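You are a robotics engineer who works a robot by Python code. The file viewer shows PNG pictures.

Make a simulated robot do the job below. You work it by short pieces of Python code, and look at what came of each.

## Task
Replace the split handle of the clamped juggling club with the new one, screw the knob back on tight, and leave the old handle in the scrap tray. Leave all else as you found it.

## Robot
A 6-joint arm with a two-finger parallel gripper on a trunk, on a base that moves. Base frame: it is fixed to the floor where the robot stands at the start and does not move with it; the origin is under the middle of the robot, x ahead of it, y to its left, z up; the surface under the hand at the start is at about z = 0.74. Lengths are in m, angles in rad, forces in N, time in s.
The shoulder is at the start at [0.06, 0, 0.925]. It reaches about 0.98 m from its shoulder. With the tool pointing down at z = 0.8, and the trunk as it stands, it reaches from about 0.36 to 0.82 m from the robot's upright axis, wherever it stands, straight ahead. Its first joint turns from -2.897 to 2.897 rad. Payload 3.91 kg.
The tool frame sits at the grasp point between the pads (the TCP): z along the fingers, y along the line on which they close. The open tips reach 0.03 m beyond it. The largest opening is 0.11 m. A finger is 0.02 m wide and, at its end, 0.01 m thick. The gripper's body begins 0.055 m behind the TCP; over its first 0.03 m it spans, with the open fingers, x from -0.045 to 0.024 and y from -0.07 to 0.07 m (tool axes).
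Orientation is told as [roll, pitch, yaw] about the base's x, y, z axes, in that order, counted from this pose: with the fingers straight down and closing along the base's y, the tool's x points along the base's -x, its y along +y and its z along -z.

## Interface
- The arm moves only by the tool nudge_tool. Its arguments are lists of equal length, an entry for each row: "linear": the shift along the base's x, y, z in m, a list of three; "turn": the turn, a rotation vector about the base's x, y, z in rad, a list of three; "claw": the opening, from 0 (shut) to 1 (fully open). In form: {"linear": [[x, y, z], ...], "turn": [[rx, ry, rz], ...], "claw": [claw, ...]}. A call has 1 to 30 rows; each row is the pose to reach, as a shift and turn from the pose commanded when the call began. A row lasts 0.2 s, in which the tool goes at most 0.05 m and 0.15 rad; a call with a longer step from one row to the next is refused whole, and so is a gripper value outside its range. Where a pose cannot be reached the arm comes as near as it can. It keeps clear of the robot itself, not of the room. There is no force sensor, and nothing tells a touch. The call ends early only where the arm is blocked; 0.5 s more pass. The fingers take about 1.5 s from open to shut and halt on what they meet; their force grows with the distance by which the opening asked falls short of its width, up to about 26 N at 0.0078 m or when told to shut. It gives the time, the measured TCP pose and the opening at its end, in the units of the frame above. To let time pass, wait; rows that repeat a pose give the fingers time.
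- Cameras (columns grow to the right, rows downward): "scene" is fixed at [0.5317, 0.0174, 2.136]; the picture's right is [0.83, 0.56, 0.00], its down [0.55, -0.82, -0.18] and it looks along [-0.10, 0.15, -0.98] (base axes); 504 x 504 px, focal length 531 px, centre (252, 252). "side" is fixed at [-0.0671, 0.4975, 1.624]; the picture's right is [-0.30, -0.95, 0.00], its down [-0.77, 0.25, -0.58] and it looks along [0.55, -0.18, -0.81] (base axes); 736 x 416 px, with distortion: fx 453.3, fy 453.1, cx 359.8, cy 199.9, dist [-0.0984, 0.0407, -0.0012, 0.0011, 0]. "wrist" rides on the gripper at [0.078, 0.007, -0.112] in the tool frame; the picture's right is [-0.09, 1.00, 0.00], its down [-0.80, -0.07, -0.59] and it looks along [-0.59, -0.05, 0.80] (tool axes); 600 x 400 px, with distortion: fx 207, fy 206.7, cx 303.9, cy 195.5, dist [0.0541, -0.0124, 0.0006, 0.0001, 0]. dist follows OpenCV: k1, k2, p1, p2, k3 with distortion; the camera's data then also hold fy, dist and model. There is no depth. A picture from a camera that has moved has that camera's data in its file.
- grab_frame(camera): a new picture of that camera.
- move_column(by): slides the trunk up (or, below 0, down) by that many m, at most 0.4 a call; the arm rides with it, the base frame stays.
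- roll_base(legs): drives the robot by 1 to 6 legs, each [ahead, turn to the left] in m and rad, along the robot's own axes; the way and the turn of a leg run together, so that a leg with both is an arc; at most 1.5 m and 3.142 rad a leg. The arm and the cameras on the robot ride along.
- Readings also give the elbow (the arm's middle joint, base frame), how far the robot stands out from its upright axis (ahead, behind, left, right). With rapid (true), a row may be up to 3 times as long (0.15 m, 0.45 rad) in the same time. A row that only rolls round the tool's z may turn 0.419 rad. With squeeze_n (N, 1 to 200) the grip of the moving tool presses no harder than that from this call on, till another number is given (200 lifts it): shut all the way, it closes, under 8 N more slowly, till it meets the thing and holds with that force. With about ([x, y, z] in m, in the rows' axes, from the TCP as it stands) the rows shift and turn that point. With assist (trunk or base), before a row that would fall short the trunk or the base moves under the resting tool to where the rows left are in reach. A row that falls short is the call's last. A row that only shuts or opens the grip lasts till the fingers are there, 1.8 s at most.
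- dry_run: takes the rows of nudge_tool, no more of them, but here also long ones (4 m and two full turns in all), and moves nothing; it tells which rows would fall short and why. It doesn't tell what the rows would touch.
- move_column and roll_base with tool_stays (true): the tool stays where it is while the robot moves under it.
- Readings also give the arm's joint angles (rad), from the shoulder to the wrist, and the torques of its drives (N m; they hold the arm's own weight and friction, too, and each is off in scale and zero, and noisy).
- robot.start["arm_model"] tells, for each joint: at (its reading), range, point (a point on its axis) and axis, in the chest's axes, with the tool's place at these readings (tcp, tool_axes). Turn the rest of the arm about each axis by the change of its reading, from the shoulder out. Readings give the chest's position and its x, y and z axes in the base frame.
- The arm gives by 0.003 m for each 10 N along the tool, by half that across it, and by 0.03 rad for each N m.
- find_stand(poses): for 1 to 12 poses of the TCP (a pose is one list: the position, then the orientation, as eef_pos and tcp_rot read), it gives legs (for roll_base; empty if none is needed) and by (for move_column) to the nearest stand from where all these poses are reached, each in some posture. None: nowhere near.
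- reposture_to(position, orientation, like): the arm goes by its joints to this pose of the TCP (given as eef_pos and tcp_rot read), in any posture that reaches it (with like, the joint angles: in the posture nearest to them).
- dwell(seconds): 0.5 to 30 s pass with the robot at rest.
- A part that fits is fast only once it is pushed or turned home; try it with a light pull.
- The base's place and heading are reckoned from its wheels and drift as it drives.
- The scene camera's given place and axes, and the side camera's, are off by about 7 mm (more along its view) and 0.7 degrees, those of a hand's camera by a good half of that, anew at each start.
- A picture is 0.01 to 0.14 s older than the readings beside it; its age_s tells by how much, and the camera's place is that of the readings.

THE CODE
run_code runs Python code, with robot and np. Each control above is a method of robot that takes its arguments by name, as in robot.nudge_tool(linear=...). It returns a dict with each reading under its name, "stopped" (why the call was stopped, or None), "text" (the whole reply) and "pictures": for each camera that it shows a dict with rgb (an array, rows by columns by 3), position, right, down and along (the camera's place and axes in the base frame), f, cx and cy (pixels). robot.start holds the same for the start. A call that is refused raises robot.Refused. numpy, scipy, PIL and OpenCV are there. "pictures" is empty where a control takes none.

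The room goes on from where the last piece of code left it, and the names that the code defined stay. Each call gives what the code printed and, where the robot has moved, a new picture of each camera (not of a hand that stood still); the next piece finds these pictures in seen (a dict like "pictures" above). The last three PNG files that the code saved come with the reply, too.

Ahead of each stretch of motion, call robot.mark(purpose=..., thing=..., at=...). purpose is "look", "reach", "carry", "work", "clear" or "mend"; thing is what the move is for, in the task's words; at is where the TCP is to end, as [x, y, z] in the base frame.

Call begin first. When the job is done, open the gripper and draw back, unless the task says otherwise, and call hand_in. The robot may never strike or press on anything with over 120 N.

Request:
begin()

```text
The code runs in /workdir/runs/start0.
time: 0.0
eef_pos: [0.4287, -0.0189, 0.923]
tcp_rot: [0.001, 0.001, 0.001]
gripper_width: 0.1099
joint angles: [0.052, 0.037, 0.0, 2.185, 0.0, 0.92, -0.052]
joint torques: [0.31, -11.51, 0.26, -7.88, -0.02, 0.02, -0.12]
elbow: [0.1099, -0.0051, 1.322]
trunk travel left (down, up): [-0.35, 0.26]
robot x, y, heading: [0.0013, 0.0004, 0.002]
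stands out: [0.476, 0.26, 0.263, 0.263]
chest position: [0.0003, 0.0009, 0.9247]
chest axes: [[1.0, 0.0, -0.0001], [0.0, 1.0, 0.0], [0.0001, 0.0, 1.0]]
at 0 s; pictures: scene, wrist, side
```

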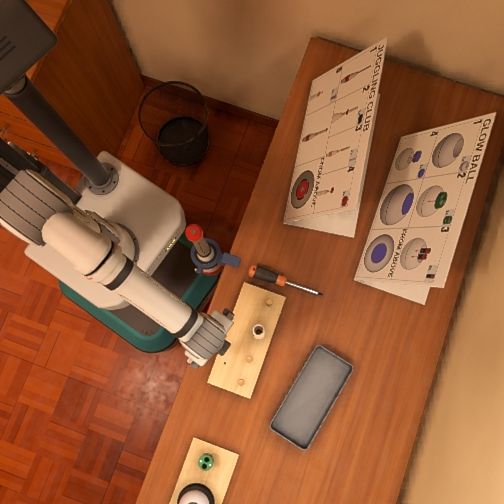

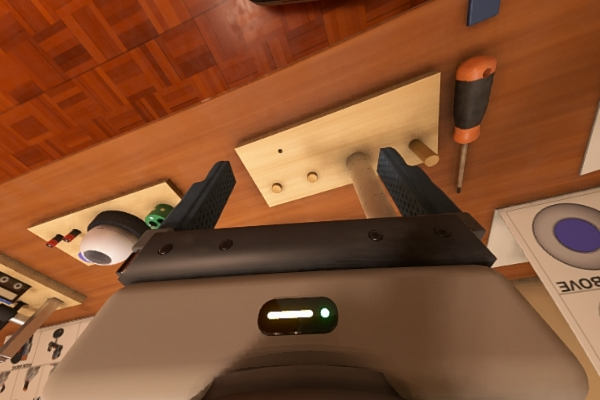

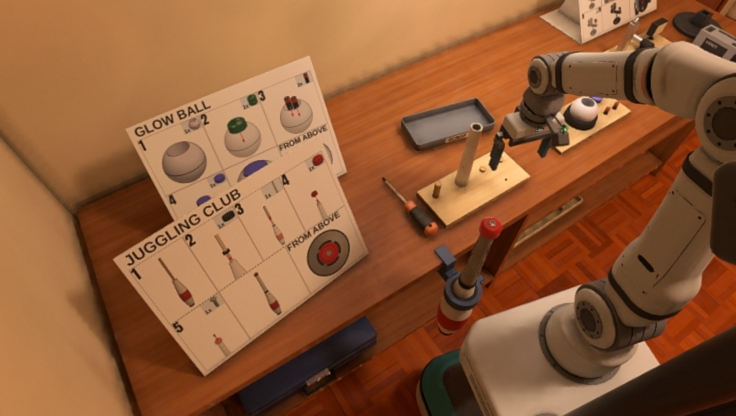

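```python
import numpy as np, cv2
from PIL import Image
S=robot.start
print(S.keys())
for k,v in S.items():
    if k not in('pictures','text'): print(k,v)
P=S['pictures']
for k,v in P.items():
    print(k,{a:b for a,b in v.items() if a!='rgb'})
def crop(img,box,s,name):
    im=Image.fromarray(img).crop(box)
    im=im.resize((int(im.width*s),int(im.height*s)),Image.LANCZOS); im.save(name)
crop(P['side']['rgb'],(100,130,380,390),4.5,'a.png')
crop(P['side']['rgb'],(370,90,570,350),5,'b.png')
crop(P['scene']['rgb'],(160,200,380,460),5,'c.png')
```

```text
dict_keys(['stopped', 'text', 'time', 'eef_pos', 'tcp_rot', 'gripper_width', 'joint angles', 'joint torques', 'elbow', 'trunk travel left (down, up)', 'robot x, y, heading', 'stands out', 'chest position', 'chest axes', 'pictures', 'arm_model'])
stopped None
time 0.0
eef_pos [0.4287, -0.0189, 0.923]
tcp_rot [0.001, 0.001, 0.001]
gripper_width 0.1099
joint angles [0.052, 0.037, 0.0, 2.185, 0.0, 0.92, -0.052]
joint torques [0.31, -11.51, 0.26, -7.88, -0.02, 0.02, -0.12]
elbow [0.1099, -0.0051, 1.322]
trunk travel left (down, up) [-0.35, 0.26]
robot x, y, heading [0.0013, 0.0004, 0.002]
stands out [0.476, 0.26, 0.263, 0.263]
chest position [0.0003, 0.0009, 0.9247]
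chest axes [[1.0, 0.0, -0.0001], [0.0, 1.0, 0.0], [0.0001, 0.0, 1.0]]
arm_model {'at': [0.05184, 0.03648, 0.0, 2.18602, 0.0, 0.91926, -0.05166], 'range': [[-2.86234, 2.86234], [-1.46608, 2.05949], [0.0, 0.0], [0.03491, 2.56563], [-2.86234, 2.86234], [-2.00713, 2.00713], [-3.00197, 3.00197]], 'point': [[0.0599, 0.0, -0.1598], [0.0599, 0.0, 0.0002], [0.0643, -0.0002, 0.1201], [0.1122, -0.0027, 0.3985], [0.2291, -0.0088, 0.3568], [0.4289, -0.0191, 0.2042], [0.4289, -0.0191, 0.1342]], 'axis': [[0.0001, 0.0, -1.0], [0.0518, 0.9987, 0.0], [0.0, 0.0, 0.0], [0.0518, 0.9987, 0.0], [0.7941, -0.0411, -0.6064], [0.0517, 0.9987, 0.0], [0.0, 0.0, -1.0]], 'slides': [False, False, False, False, False, False, False], 'tcp': [0.4289, -0.0192, -0.0008], 'tool_axes': [[-1.0, 0.0, 0.0], [0.0, 1.0, 0.0], [0.0, 0.0, -1.0]]}
scene {'position': array([0.5317, 0.0174, 2.136 ]), 'right': array([0.8294, 0.5587, 0.    ]), 'down': array([ 0.5497, -0.816 , -0.1787]), 'along': array([-0.0998,  0.1482, -0.9839]), 'f': 531.2, 'cx': 252.0, 'cy': 252.0, 'age_s': 0.107}
wrist {'position': array([ 0.3527, -0.0128,  1.035 ]), 'right': array([ 0.0896,  0.996 , -0.0011]), 'down': array([ 0.8016, -0.0714,  0.5936]), 'along': array([ 0.5912, -0.0541, -0.8048]), 'f': 207.0, 'cx': 303.9, 'cy': 195.5, 'fy': 206.7, 'dist': array([ 0.0541, -0.0124,  0.0006,  0.0001,  0.    ]), 'model': 'radial', 'age_s': 0.033}
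side {'position': array([-0.0671,  0.4975,  1.624 ]), 'right': array([-0.3046, -0.9525,  0.    ]), 'down': array([-0.7746,  0.2477, -0.582 ]), 'along': array([ 0.5543, -0.1772, -0.8132]), 'f': 453.3, 'cx': 359.8, 'cy': 199.9, 'fy': 453.1, 'dist': array([-0.0984,  0.0407, -0.0012,  0.0011,  0.    ]), 'model': 'radial', 'age_s': 0.049}
at 0 s; pictures: a.png, b.png, c.png
```

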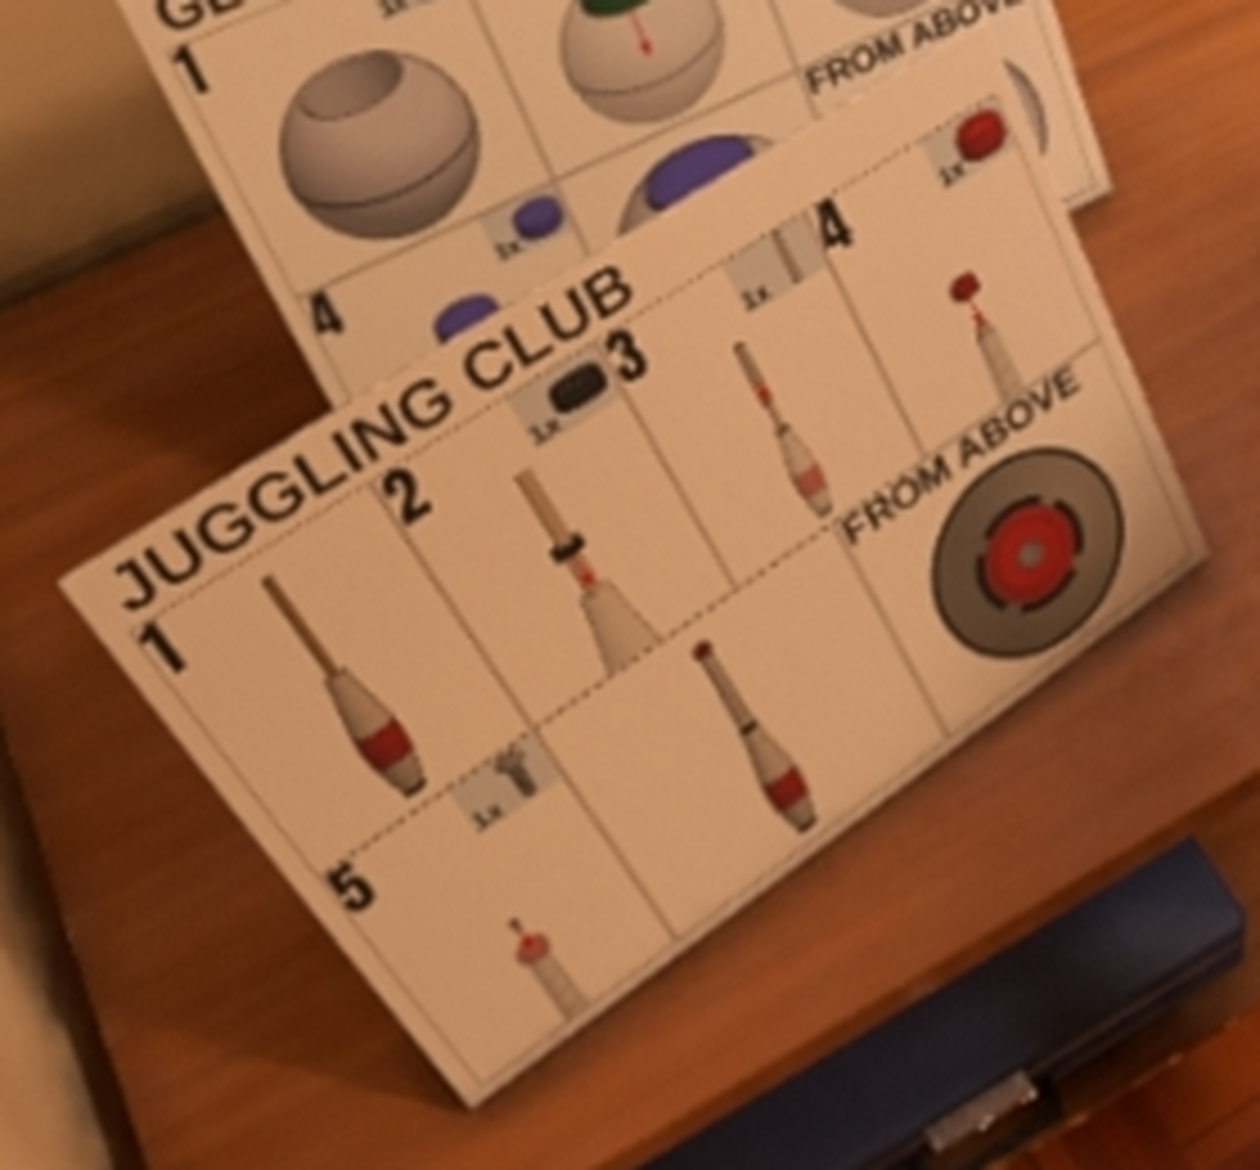

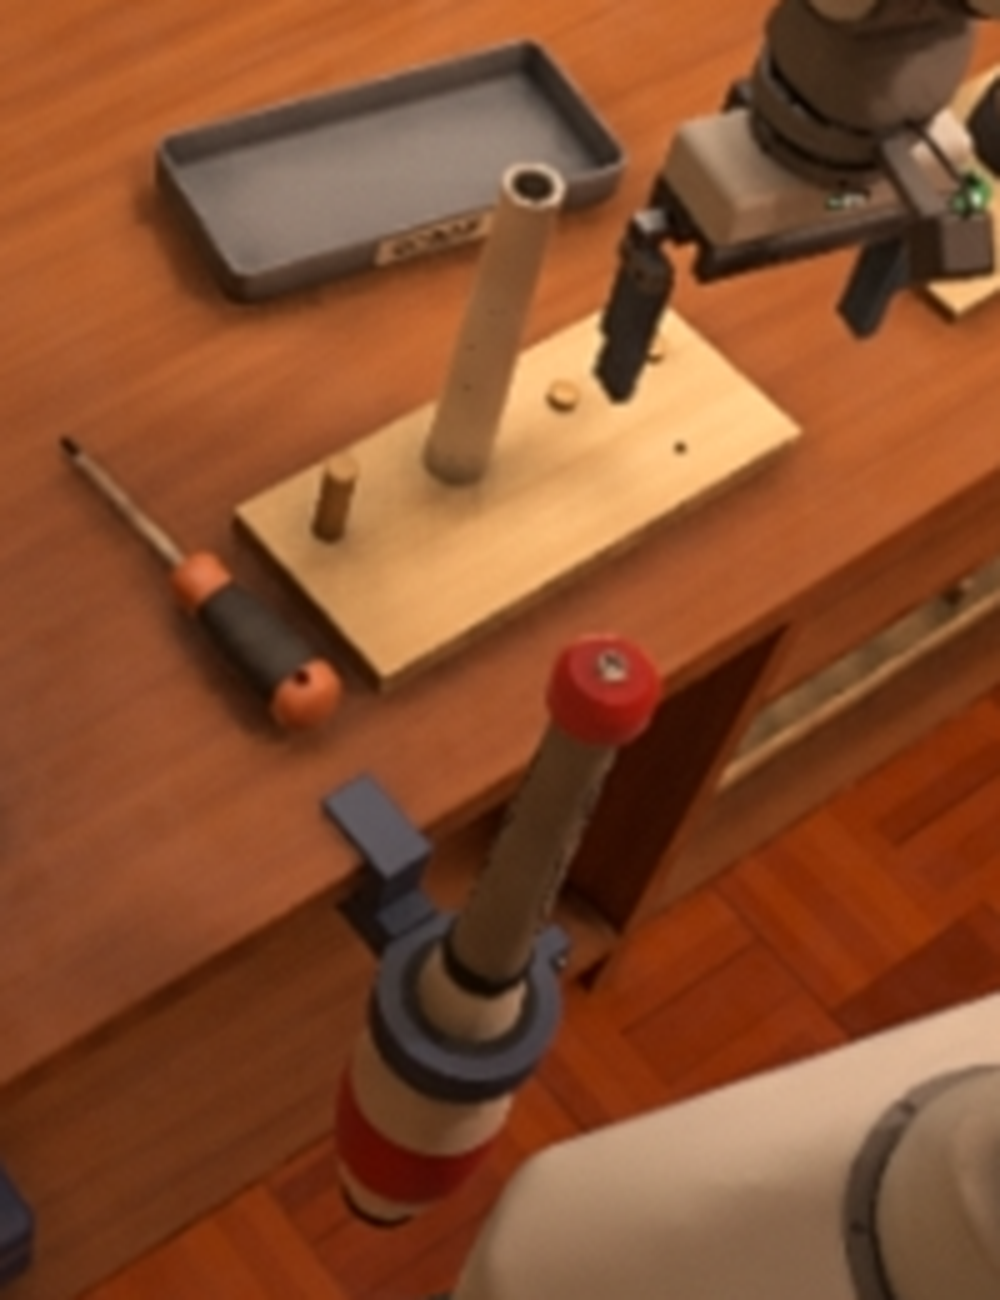

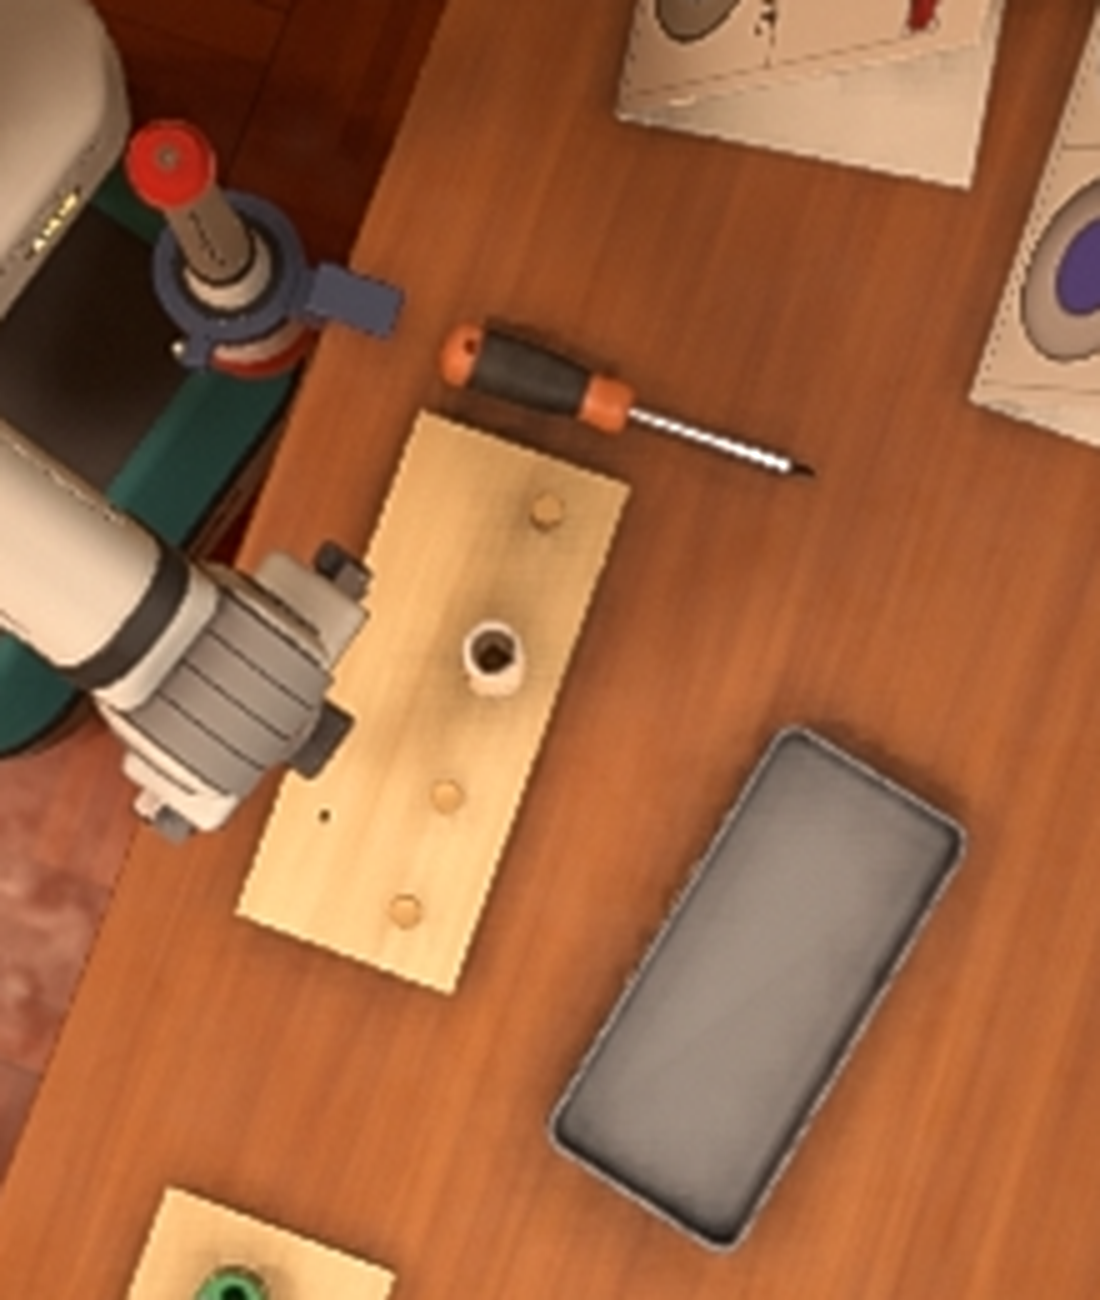

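```python
def avg(cam,n=8):
    fs=[robot.grab_frame(camera=cam) for _ in range(n)]
    f=fs[-1]
    p=dict(f['pictures'][cam])
    p['rgb']=np.mean([x['pictures'][cam]['rgb'].astype(float) for x in fs],0).round().astype(np.uint8)
    return p
A={c:avg(c) for c in('scene','side','wrist')}
def Kd(p):
    K=np.array([[p['f'],0,p['cx']],[0,p.get('fy',p['f']),p['cy']],[0,0,1.]])
    return K,np.array(p.get('dist',np.zeros(5)),float)
def Rm(p): return np.array([p['right'],p['down'],p['along']])
def ray(p,uv):
    K,d=Kd(p)
    x=cv2.undistortPointsIter(np.array([[uv]],float),K,d,None,None,(cv2.TERM_CRITERIA_COUNT|cv2.TERM_CRITERIA_EPS,50,1e-9))[0,0]
    v=Rm(p).T@np.array([x[0],x[1],1]); return np.array(p['position']),v/np.linalg.norm(v)
def proj(p,X):
    K,d=Kd(p); X=np.atleast_2d(X)
    Y=(X-p['position'])@Rm(p).T
    return cv2.projectPoints(Y.astype(float),np.zeros(3),np.zeros(3),K,d)[0].reshape(-1,2)
def atz(p,uv,z):
    o,v=ray(p,uv); return o+v*(z-o[2])/v[2]
def tri(obs):
    M=np.zeros((3,3));b=np.zeros(3);rs=[ray(p,uv) for p,uv in obs]
    for o,v in rs:
        Q=np.eye(3)-np.outer(v,v);M+=Q;b+=Q@o
    X=np.linalg.solve(M,b)
    return X,[float(np.linalg.norm(np.cross(X-o,v))) for o,v in rs]
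from PIL import ImageDraw
def zoom(p,box,s,name,pts=None,grid=10,gamma=1.0):
    img=p['rgb'] if isinstance(p,dict) else p
    if gamma!=1: img=(255*(img/255.)**gamma).astype(np.uint8)
    im=Image.fromarray(img).crop(box)
    im=im.resize((int(im.width*s),int(im.height*s)),Image.BICUBIC)
    d=ImageDraw.Draw(im)
    if grid:
        for u in range(-(-box[0]//grid)*grid,box[2],grid):
            x=(u-box[0]+.5)*s; d.line([x,0,x,8],fill=(0,255,255)); d.text((x+2,8),str(u),fill=(0,255,255))
        for v in range(-(-box[1]//grid)*grid,box[3],grid):
            y=(v-box[1]+.5)*s; d.line([0,y,8,y],fill=(0,255,255)); d.text((10,y-5),str(v),fill=(0,255,255))
    if pts is not None:
        for u,v in pts:
            x=(u-box[0]+.5)*s;y=(v-box[1]+.5)*s
            d.line([x-3,y,x+3,y],fill=(0,255,0));d.line([x,y-3,x,y+3],fill=(0,255,0))
    im.save(name)
np.set_printoptions(precision=4,suppress=True,linewidth=150)
zoom(A['side'],(430,205,530,305),10,'a.png',gamma=0.7)
zoom(A['scene'],(175,215,275,315),10,'b.png',gamma=0.8)
zoom(A['wrist'],(220,30,520,230),4,'c.png',grid=20)
```

```text
at 0 s; pictures: a.png, b.png, c.png
```

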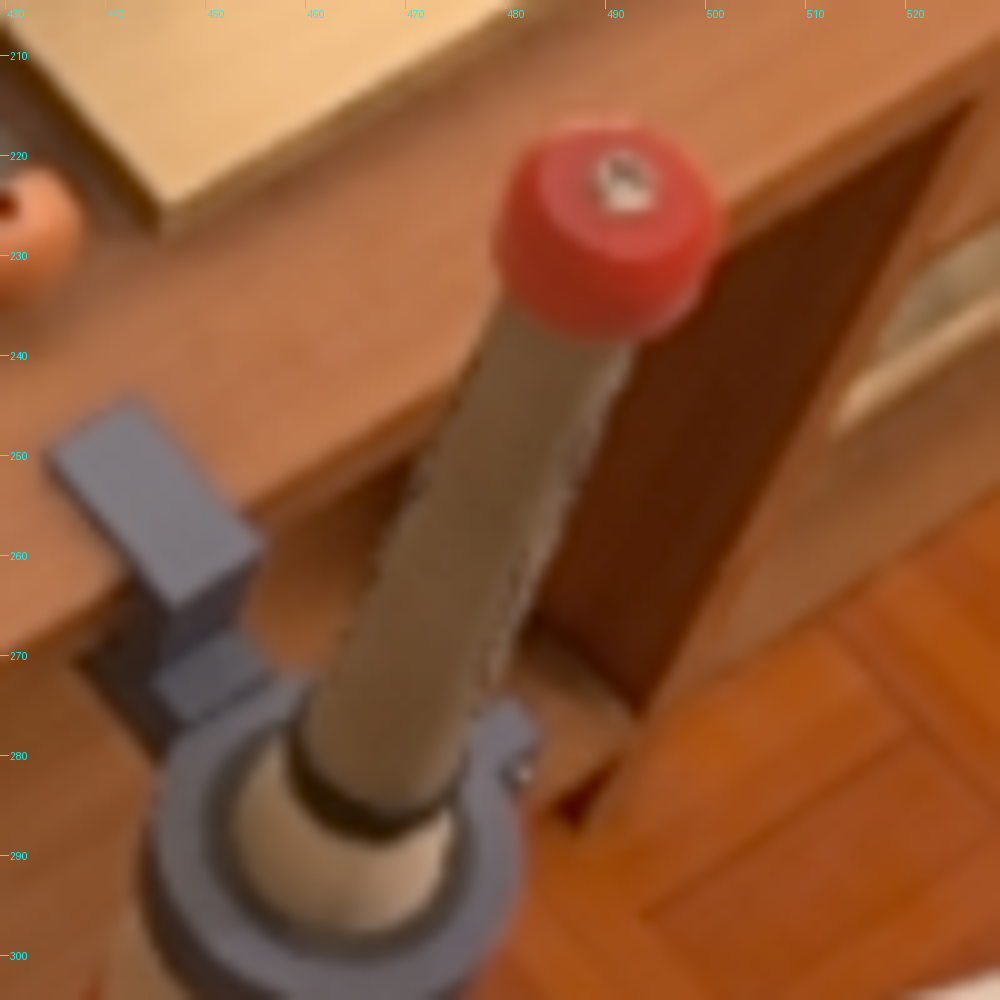

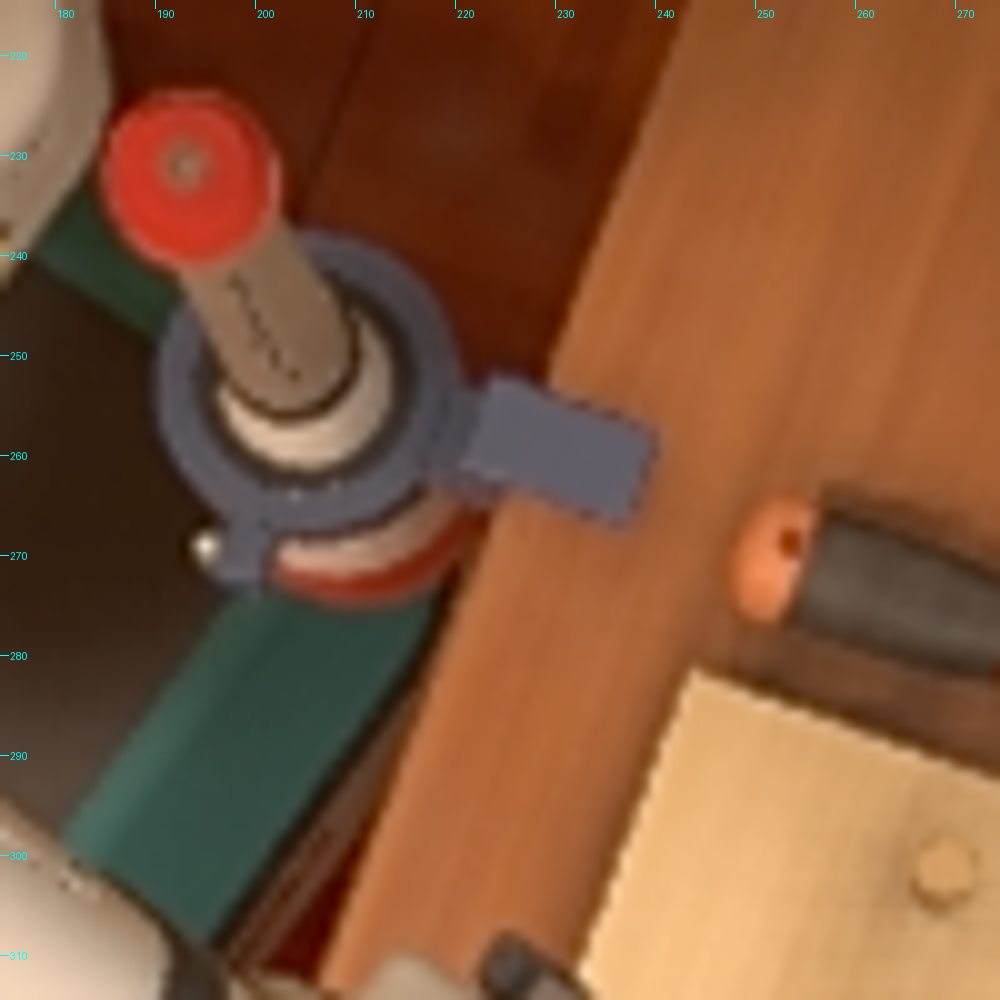

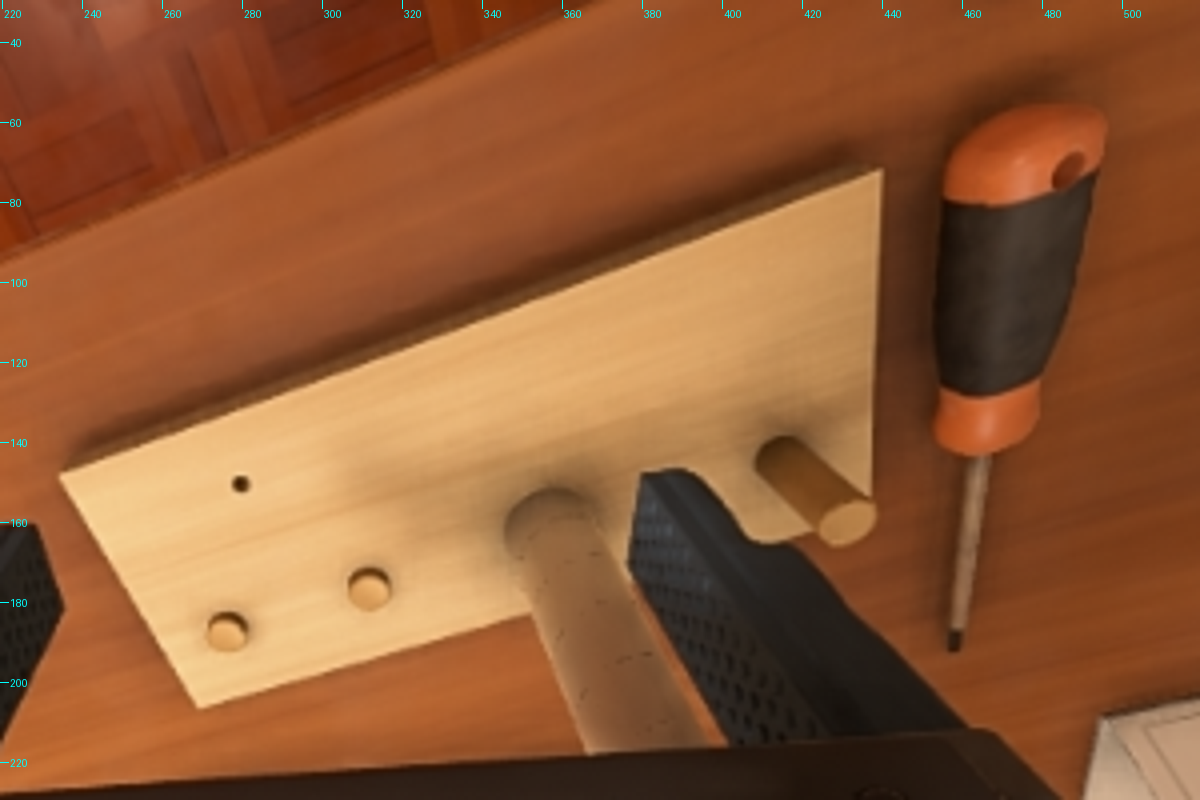

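```python
zoom(A['side'],(375,110,535,245),7,'a.png',gamma=0.8)
zoom(A['scene'],(200,255,335,405),7,'b.png',gamma=0.9)
zoom(A['scene'],(270,30,400,240),6,'c.png',gamma=0.9)
```

```text
at 0 s; pictures: a.png, b.png, c.png
```

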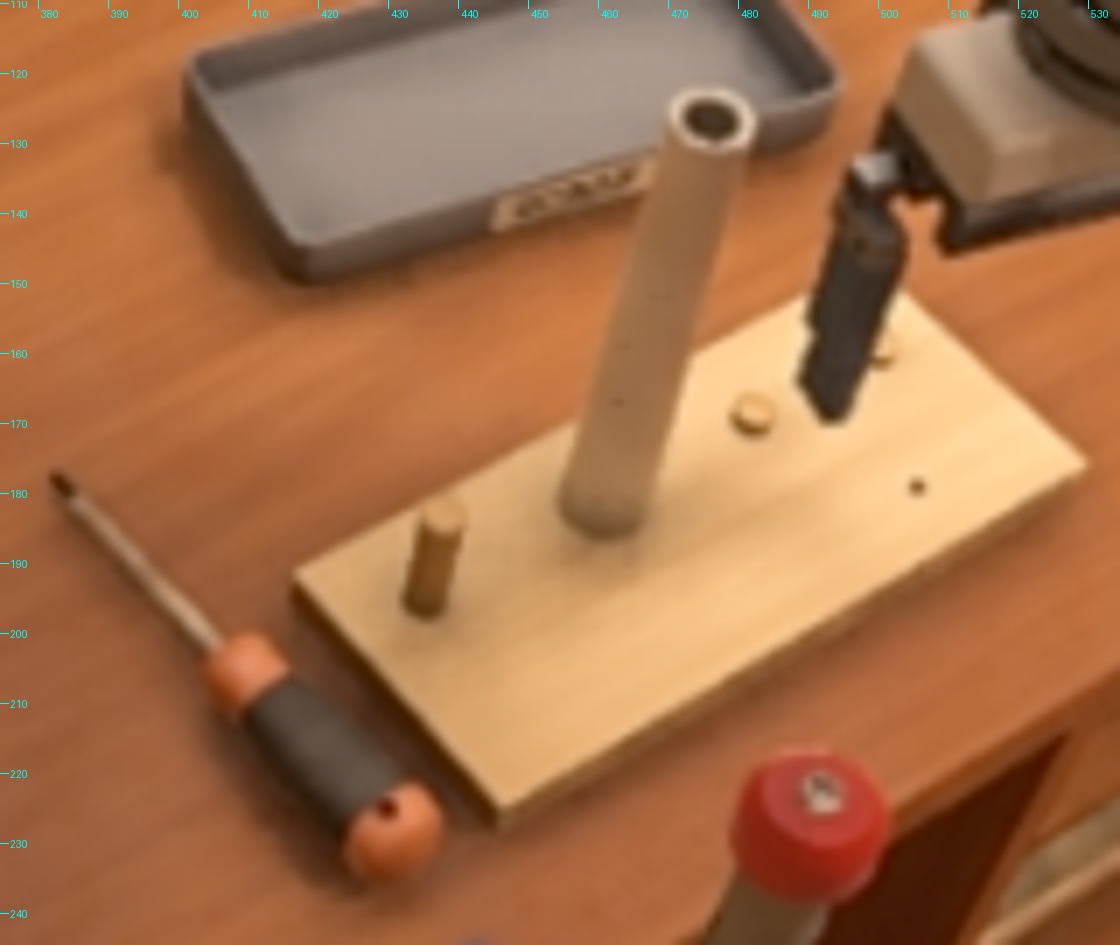

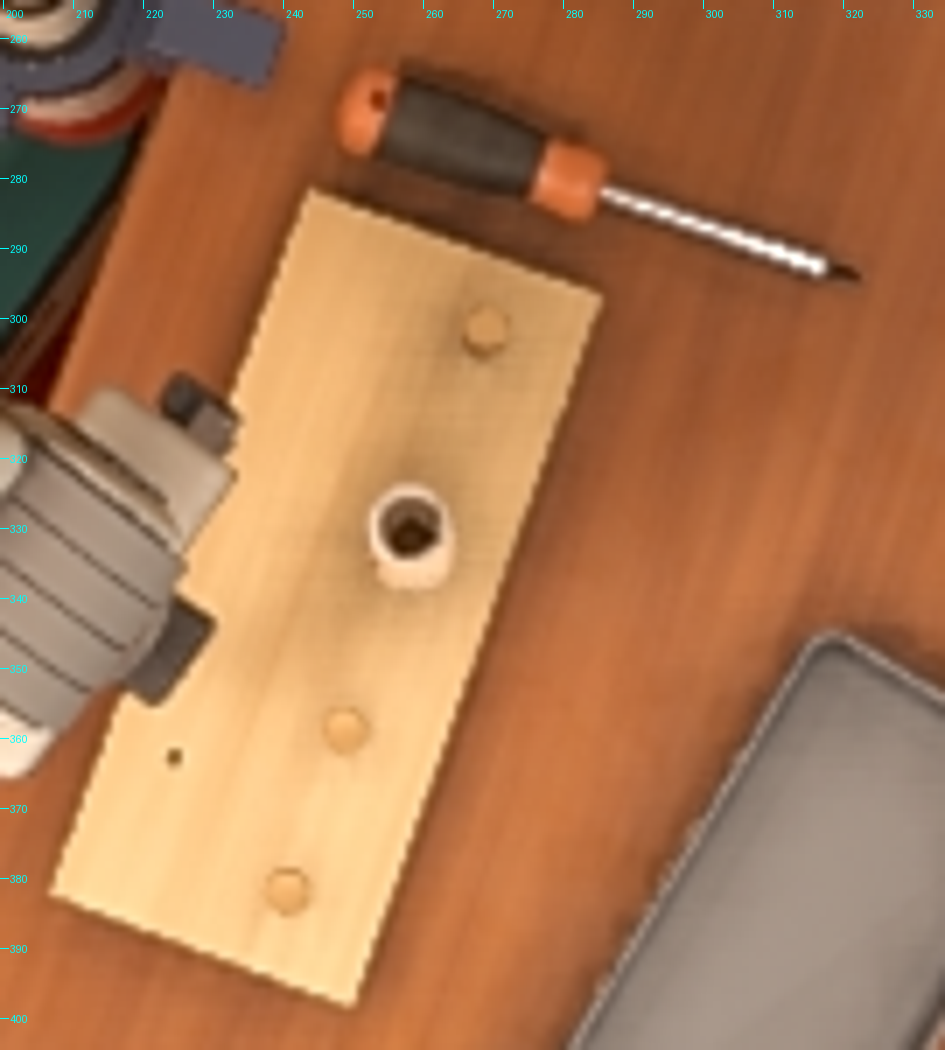

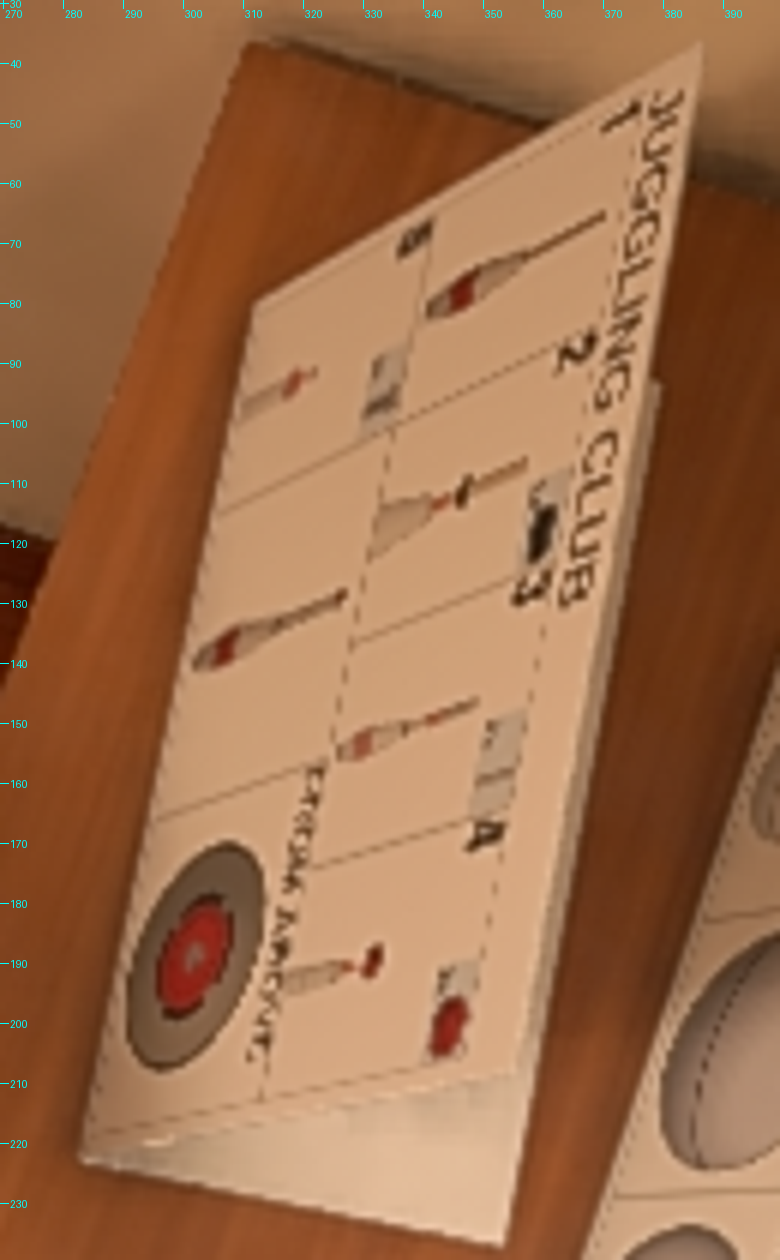

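```python
F={
'A':dict(side=(445.9,224.9),scene=(243.8,281.2),wrist=(440,72)),
'B':dict(side=(416.4,191.5),scene=(285.8,296.8)),
'C':dict(side=(529.9,175.6),scene=(206.4,381.9),wrist=(234.5,148)),
'D':dict(scene=(250.1,398.5),wrist=(269.3,206.5)),
'hole':dict(side=(505.5,179.1),scene=(224.4,362.6),wrist=(279.5,150.5)),
'peg1':dict(side=(437.8,183.6),scene=(268.9,301.4),wrist=(431.3,160.3)),
'peg3':dict(side=(481.9,168.2),scene=(248.8,358.5),wrist=(312,177.5)),
'peg4':dict(scene=(240.6,381.5),wrist=(276.3,187.8)),
'newtop':dict(side=(476.1,126.5),scene=(257.9,329.5)),
'tip':dict(side=(382.2,177.2),scene=(322.6,294.1),wrist=(457.8,192.3)),
'dhole':dict(side=(429.8,224.8),scene=(253.5,268.5),wrist=(486.5,72.3)),
'screw':dict(side=(491.7,222.6),scene=(193.0,230.8)),
'clampA':dict(side=(442.3,244.0),scene=(236.8,267.4)),
'clampB':dict(side=(433.8,250.0),scene=(240.4,257.0)),
}
for k,v in F.items():
    X,e=tri([(A[c],uv) for c,uv in v.items()]); print(k,X,np.round(e,4))
    if len(v)==3:
        for cs in(('side','scene'),('wrist','scene'),('wrist','side')):
            X,e=tri([(A[c],v[c]) for c in cs]); print('     ',cs,X,np.round(e,4))
print(robot.nudge_tool.__doc__)
print([x for x in dir(robot) if not x.startswith('_')])
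```

```text
A [0.4067 0.1447 0.7437] [0.0065 0.011  0.0072]
      ('side', 'scene') [0.411  0.1439 0.7421] [0.0082 0.0082]
      ('wrist', 'scene') [0.4087 0.1556 0.7175] [0.0061 0.0061]
      ('wrist', 'side') [0.3994 0.1412 0.7515] [0.0013 0.0013]
B [0.5256 0.1714 0.7363] [0.0087 0.0087]
C [ 0.4764 -0.1242  0.7402] [0.0025 0.0087 0.0066]
      ('side', 'scene') [ 0.4783 -0.1213  0.7423] [0.0055 0.0055]
      ('wrist', 'scene') [ 0.4776 -0.1243  0.7346] [0.0075 0.0075]
      ('wrist', 'side') [ 0.4724 -0.1263  0.743 ] [0.0024 0.0024]
D [ 0.5966 -0.0952  0.7319] [0.0056 0.0056]
hole [ 0.4875 -0.0594  0.7363] [0.0043 0.0089 0.0055]
      ('side', 'scene') [ 0.4887 -0.0566  0.7407] [0.0062 0.0062]
      ('wrist', 'scene') [ 0.4907 -0.059   0.7213] [0.0063 0.0063]
      ('wrist', 'side') [ 0.4824 -0.0612  0.7415] [0.0018 0.0018]
peg1 [0.4941 0.1352 0.7908] [0.0075 0.0083 0.0045]
      ('side', 'scene') [0.4972 0.133  0.7872] [0.0074 0.0074]
      ('wrist', 'scene') [0.4991 0.1422 0.7797] [0.0035 0.0035]
      ('wrist', 'side') [0.4851 0.1326 0.7993] [0.0007 0.0007]
peg3 [ 0.5351 -0.0144  0.7419] [0.0052 0.0073 0.0028]
      ('side', 'scene') [ 0.5352 -0.0128  0.7457] [0.0061 0.0061]
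      ('wrist', 'scene') [ 0.5392 -0.0122  0.7305] [0.0038 0.0038]
      ('wrist', 'side') [ 0.5288 -0.0157  0.7486] [0.0005 0.0005]
peg4 [ 0.5527 -0.0737  0.7359] [0.0058 0.0058]
newtop [0.5159 0.0552 0.9326] [0.0055 0.0055]
tip [0.5988 0.2352 0.7286] [0.0097 0.0101 0.0055]
      ('side', 'scene') [0.6029 0.2328 0.7236] [0.0093 0.0093]
      ('wrist', 'scene') [0.6058 0.2446 0.7177] [0.004 0.004]
      ('wrist', 'side') [0.5861 0.2302 0.7389] [0.0005 0.0005]
dhole [0.41   0.1857 0.7598] [0.0065 0.011  0.0073]
      ('side', 'scene') [0.4147 0.1845 0.7565] [0.008 0.008]
      ('wrist', 'scene') [0.4121 0.1955 0.7426] [0.007 0.007]
      ('wrist', 'side') [0.4026 0.182  0.7669] [0.0012 0.0012]
screw [0.2706 0.1549 0.964 ] [0.0066 0.0066]
clampA [0.3737 0.1662 0.727 ] [0.0075 0.0075]
clampB [0.365  0.1932 0.7299] [0.0093 0.0093]
None
['Refused', 'start']
at 0 s; pictures: none, as the robot has not moved
```

```python
g=robot.grab_frame(camera='side'); print(g['text']); print(g.keys())
from scipy.spatial.transform import Rotation as Ro
from scipy.optimize import least_squares
R0=np.diag([-1.,1,-1])
def Rof(rpy): return Ro.from_euler('xyz',rpy).as_matrix()@R0
def rpyof(R): return Ro.from_matrix(R@R0).as_euler('xyz')
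def rv(v): return Ro.from_rotvec(v).as_matrix()
def lg(R): return Ro.from_matrix(R).as_rotvec()
AM=S['arm_model']
def fk(q,chest=(0.0003,0.0009,0.9247),allp=False):
    R=np.eye(3);t=np.zeros(3);pts=[];axs=[]
    for i in range(7):
        a=np.array(AM['axis'][i]);p=np.array(AM['point'][i])
        pts.append(R@p+t+chest);axs.append(R@a)
        if np.linalg.norm(a)<.5: continue
        Ri=rv(a/np.linalg.norm(a)*(q[i]-AM['at'][i]))
        t=t+R@(p-Ri@p);R=R@Ri
    P=R@np.array(AM['tcp'])+t+chest;RR=R@np.array(AM['tool_axes']).T
    return (P,RR,np.array(pts),np.array(axs)) if allp else (P,RR)
IDX=[0,1,3,4,5,6]
def jac(q,chest=(0.0003,0.0009,0.9247),pt=None):
    P,R,pts,axs=fk(q,chest,True)
    if pt is None: pt=P
    return np.array([np.r_[np.cross(axs[i],pt-pts[i]),axs[i]] for i in IDX]).T
def ik(P,R,q0,cz=0.9247):
    q=np.array(q0,float);ch=(0.0003,0.0009,cz)
    for it in range(100):
        p,r=fk(q,ch);e=np.r_[P-p,lg(R@r.T)]
        if np.linalg.norm(e)<1e-6:break
        J=jac(q,ch);dq=J.T@np.linalg.solve(J@J.T+1e-5*np.eye(6),e)
        dq*=min(1,0.3/np.abs(dq).max());q[IDX]+=dq
    rg=np.array(AM['range']);m=np.minimum(q-rg[:,0],rg[:,1]-q)[IDX]
    return q,np.linalg.norm(e),m.min()
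print(fk(S['joint angles']))
# floor map of things near robot
for n,uv,z in(('cabinet foot',(140,110),0),('cabinet foot2',(112,160),0),('bin',(183,140),0),('edge1',(243,215),.74),('edge2',(207,314),.74),('tray',(320,345),.76),('tray',(354,366),.76),('tray',(305,451),.76),('tray',(269,428),.76),('card',(283,223),.74),('card',(353,237),.74)):
    print(n,atz(A['scene'],uv,z))
zoom(A['scene'],(0,100,250,380),4,'a.png',grid=20)
zoom(A['side'],(400,180,736,416),3.5,'b.png',grid=20)
zoom(A['wrist'],(100,130,520,300),3,'c.png',grid=20,gamma=0.6)
```

```text
taken
dict_keys(['stopped', 'text', 'taken', 'pictures'])
(array([ 0.4295, -0.0184,  0.924 ]), array([[-1.    , -0.0002, -0.0002],
       [-0.0002,  1.    ,  0.    ],
       [ 0.0002,  0.    , -1.    ]]))
cabinet foot [-0.4303  0.5845  0.    ]
cabinet foot2 [-0.3954  0.3363  0.    ]
bin [-0.1984  0.5765  0.    ]
edge1 [0.3131 0.2984 0.74  ]
edge2 [0.3846 0.0252 0.74  ]
tray [0.6708 0.1216 0.76  ]
tray [0.7705 0.1256 0.76  ]
tray [ 0.779  -0.1158  0.76  ]
tray [ 0.6753 -0.1202  0.76  ]
card [0.415  0.3403 0.74  ]
card [0.5921 0.4131 0.74  ]
at 0 s; pictures: a.png, b.png, c.png
```

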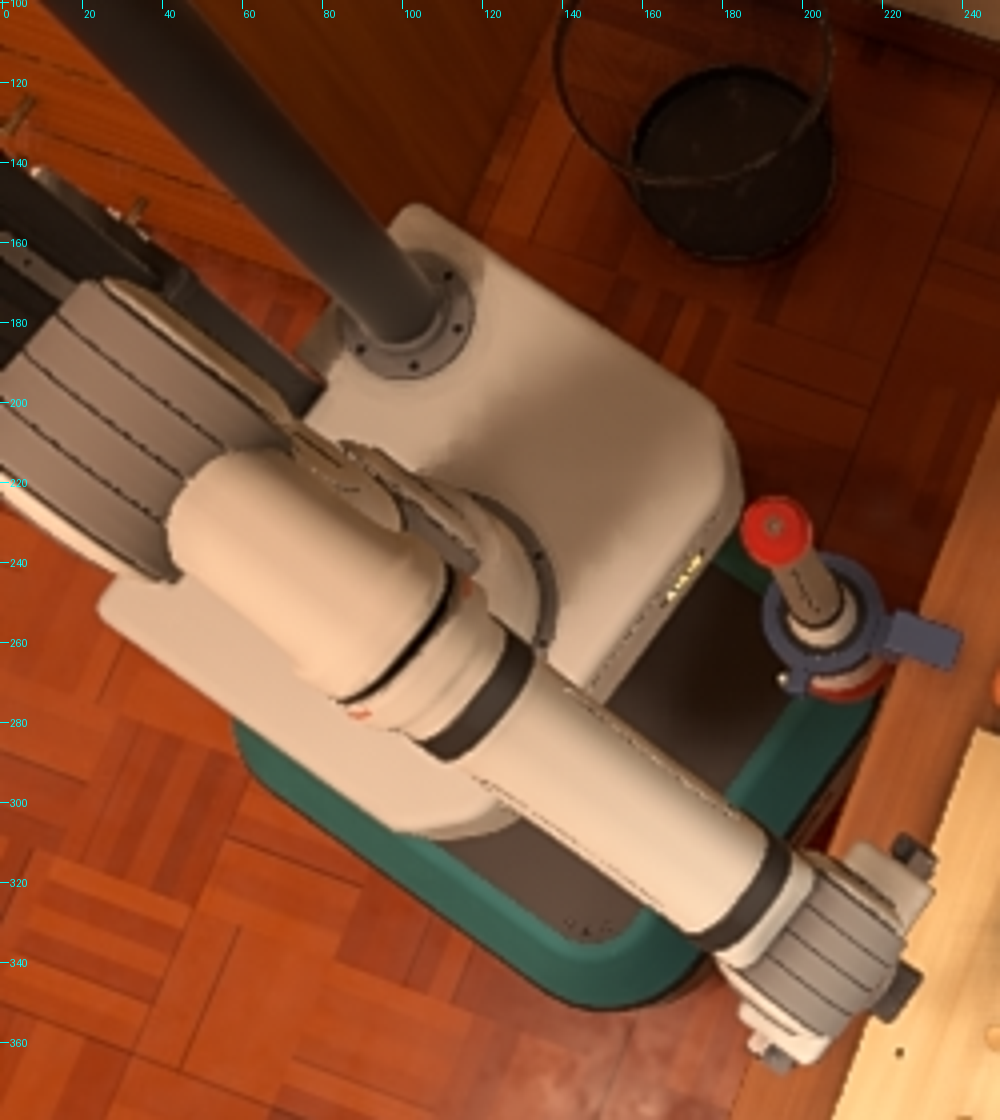

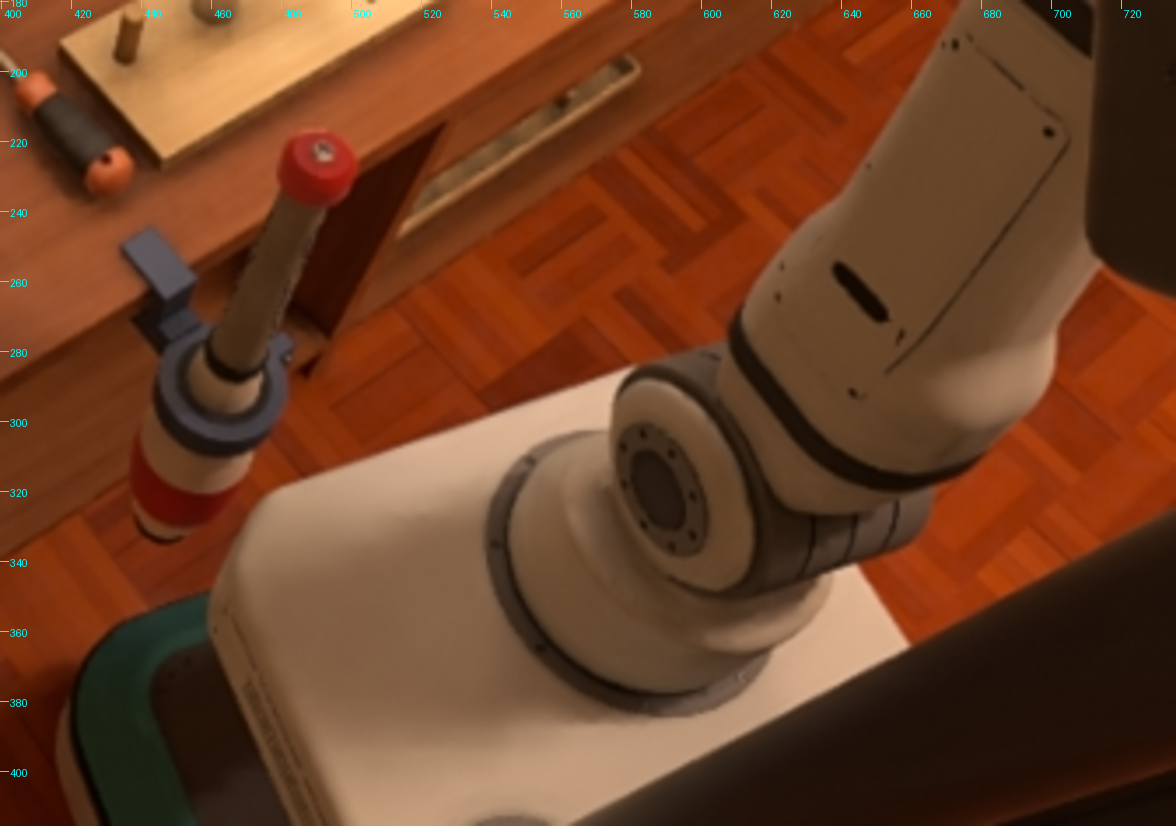

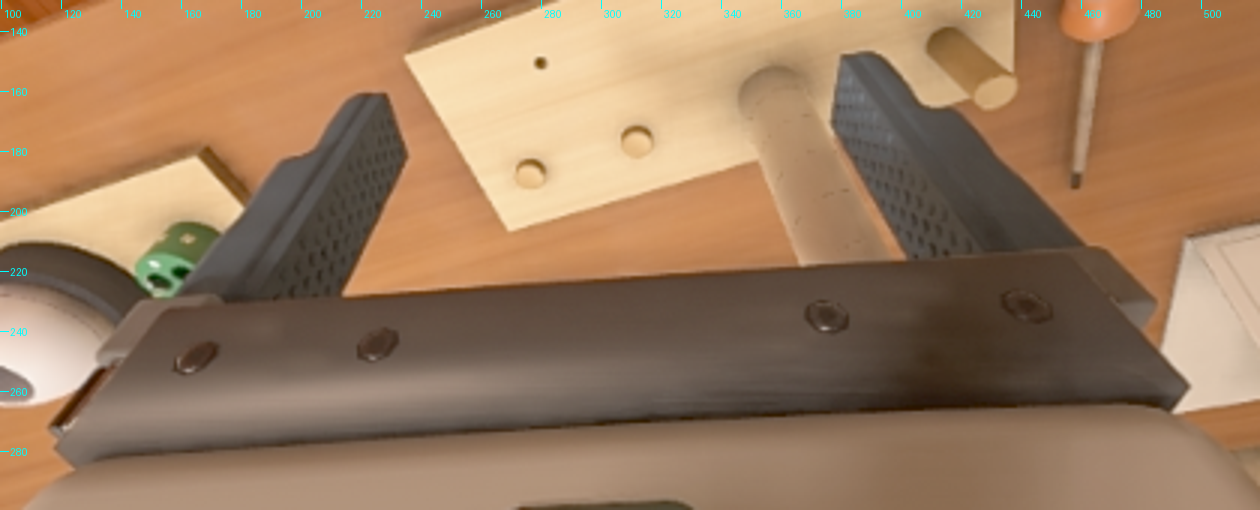

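```python
Pt=np.array(S['eef_pos']);Rt=Rof(S['tcp_rot'])
cs=[(sx*.01,sy*.055,.03) for sy in(-1,1) for sx in(1,-1)]
W=np.array([Pt+Rt@np.array(c) for c in cs])
print(proj(A['wrist'],W));print(proj(A['side'],W))
print('mount',Rt.T@(A['wrist']['position']-Pt),Rm(A['wrist'])@Rt)
print('cardtop',tri([(A['side'],(322,137)),(A['scene'],(355.5,209))]),tri([(A['side'],(113,259)),(A['scene'],(386.5,36.5))]))
zoom(A['wrist'],(205,150,255,200),14,'a.png',pts=proj(A['wrist'],W),gamma=.6)
zoom(A['wrist'],(360,135,410,185),14,'b.png',pts=proj(A['wrist'],W),gamma=.6)
zoom(A['side'],(475,125,565,185),12,'c.png',pts=proj(A['side'],W),gamma=.6)
def Rz(a): return rv([0,0,a])
def Ry(a): return rv([0,a,0])
D=np.pi/180
SC=np.array([0.268,0.153,0.967])
def strokepose(az,th,L=0.155,dz=0):
    # gripper sits at azimuth az from the screw, pointing at it, th below horizontal
    R=Rz(az)@Ry(np.pi/2-th)@R0
    P=SC+[0,0,L+dz]-R[:,2]*0.019
    return P,R
for th in(0,15*D,22*D):
  for cz in(1.0,1.06,1.12,1.18):
    q0,_,_=ik(*strokepose(36*D,th),[-.6,.2,0,2.2,0,1.8,0],cz)
    out=[]
    for sg in(1,-1):
        q=q0.copy();ok=None
        for a in range(0,180,2):
            q,e,m=ik(*strokepose((36+sg*a)*D,th),q,cz)
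            if e>1e-4 or m<0.02: break
            ok=(a,np.round(q,2))
        out.append(ok)
    print(round(th/D),cz,np.round(q0,2),out)
```

```text
[[230.9863 159.5794]
 [238.505  181.9316]
 [379.9429 147.1438]
 [376.5544 171.3049]]
[[543.216  157.0816]
 [538.4242 150.4704]
 [498.4295 168.9055]
 [493.9954 161.9851]]
mount [ 0.0761  0.0063 -0.1119] [[-0.0906  0.9959  0.002 ]
 [-0.8009 -0.0716 -0.5945]
 [-0.592  -0.0555  0.8042]]
cardtop (array([0.5465, 0.3911, 0.9802]), [0.012348917435694952, 0.012348917435694948]) (array([0.3869, 0.7908, 0.9816]), [0.010958848411637878, 0.010958848411637771])
0 1.0 [-0.63  0.4   0.    1.95  0.    2.37  0.  ] [None, None]
0 1.06 [-0.63  0.5   0.    1.98  0.    2.23  0.  ] [None, None]
0 1.12 [-0.63  0.62  0.    2.    0.    2.1   0.  ] [None, None]
0 1.18 [-0.63  0.75  0.    1.98  0.    1.98  0.  ] [(104, array([-1.45,  0.59,  0.  ,  2.53, -0.99,  1.58, -0.01])), (104, array([0.19, 0.59, 0.  , 2.54, 1.  , 1.58, 0.01]))]
15 1.0 [-0.63  0.3   0.    1.91  0.    2.24  0.  ] [None, None]
15 1.06 [-0.63  0.39  0.    1.97  0.    2.09  0.  ] [None, None]
15 1.12 [-0.63  0.49  0.    2.01  0.    1.95  0.  ] [(104, array([-1.43,  0.19,  0.  ,  2.54, -0.96,  1.53, -0.34])), (102, array([0.15, 0.2 , 0.  , 2.53, 0.95, 1.54, 0.34]))]
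15 1.18 [-0.63  0.61  0.    2.02  0.    1.82  0.  ] [(102, array([-1.41,  0.4 ,  0.  ,  2.54, -0.96,  1.42, -0.17])), (100, array([0.14, 0.4 , 0.  , 2.53, 0.94, 1.43, 0.18]))]
22 1.0 [-0.63  0.25  0.    1.9   0.    2.17  0.  ] [None, None]
22 1.06 [-0.63  0.33  0.    1.98  0.    2.02  0.  ] [None, None]
22 1.12 [-0.63  0.43  0.    2.02  0.    1.87  0.  ] [(104, array([-1.4 ,  0.11,  0.  ,  2.54, -0.94,  1.46, -0.42])), (104, array([0.14, 0.11, 0.  , 2.54, 0.94, 1.46, 0.43]))]
22 1.18 [-0.63  0.55  0.    2.05  0.    1.73  0.  ] [(100, array([-1.38,  0.31,  0.  ,  2.54, -0.92,  1.36, -0.25])), (100, array([0.12, 0.31, 0.  , 2.54, 0.93, 1.35, 0.25]))]
at 0 s; pictures: a.png, b.png, c.png
```

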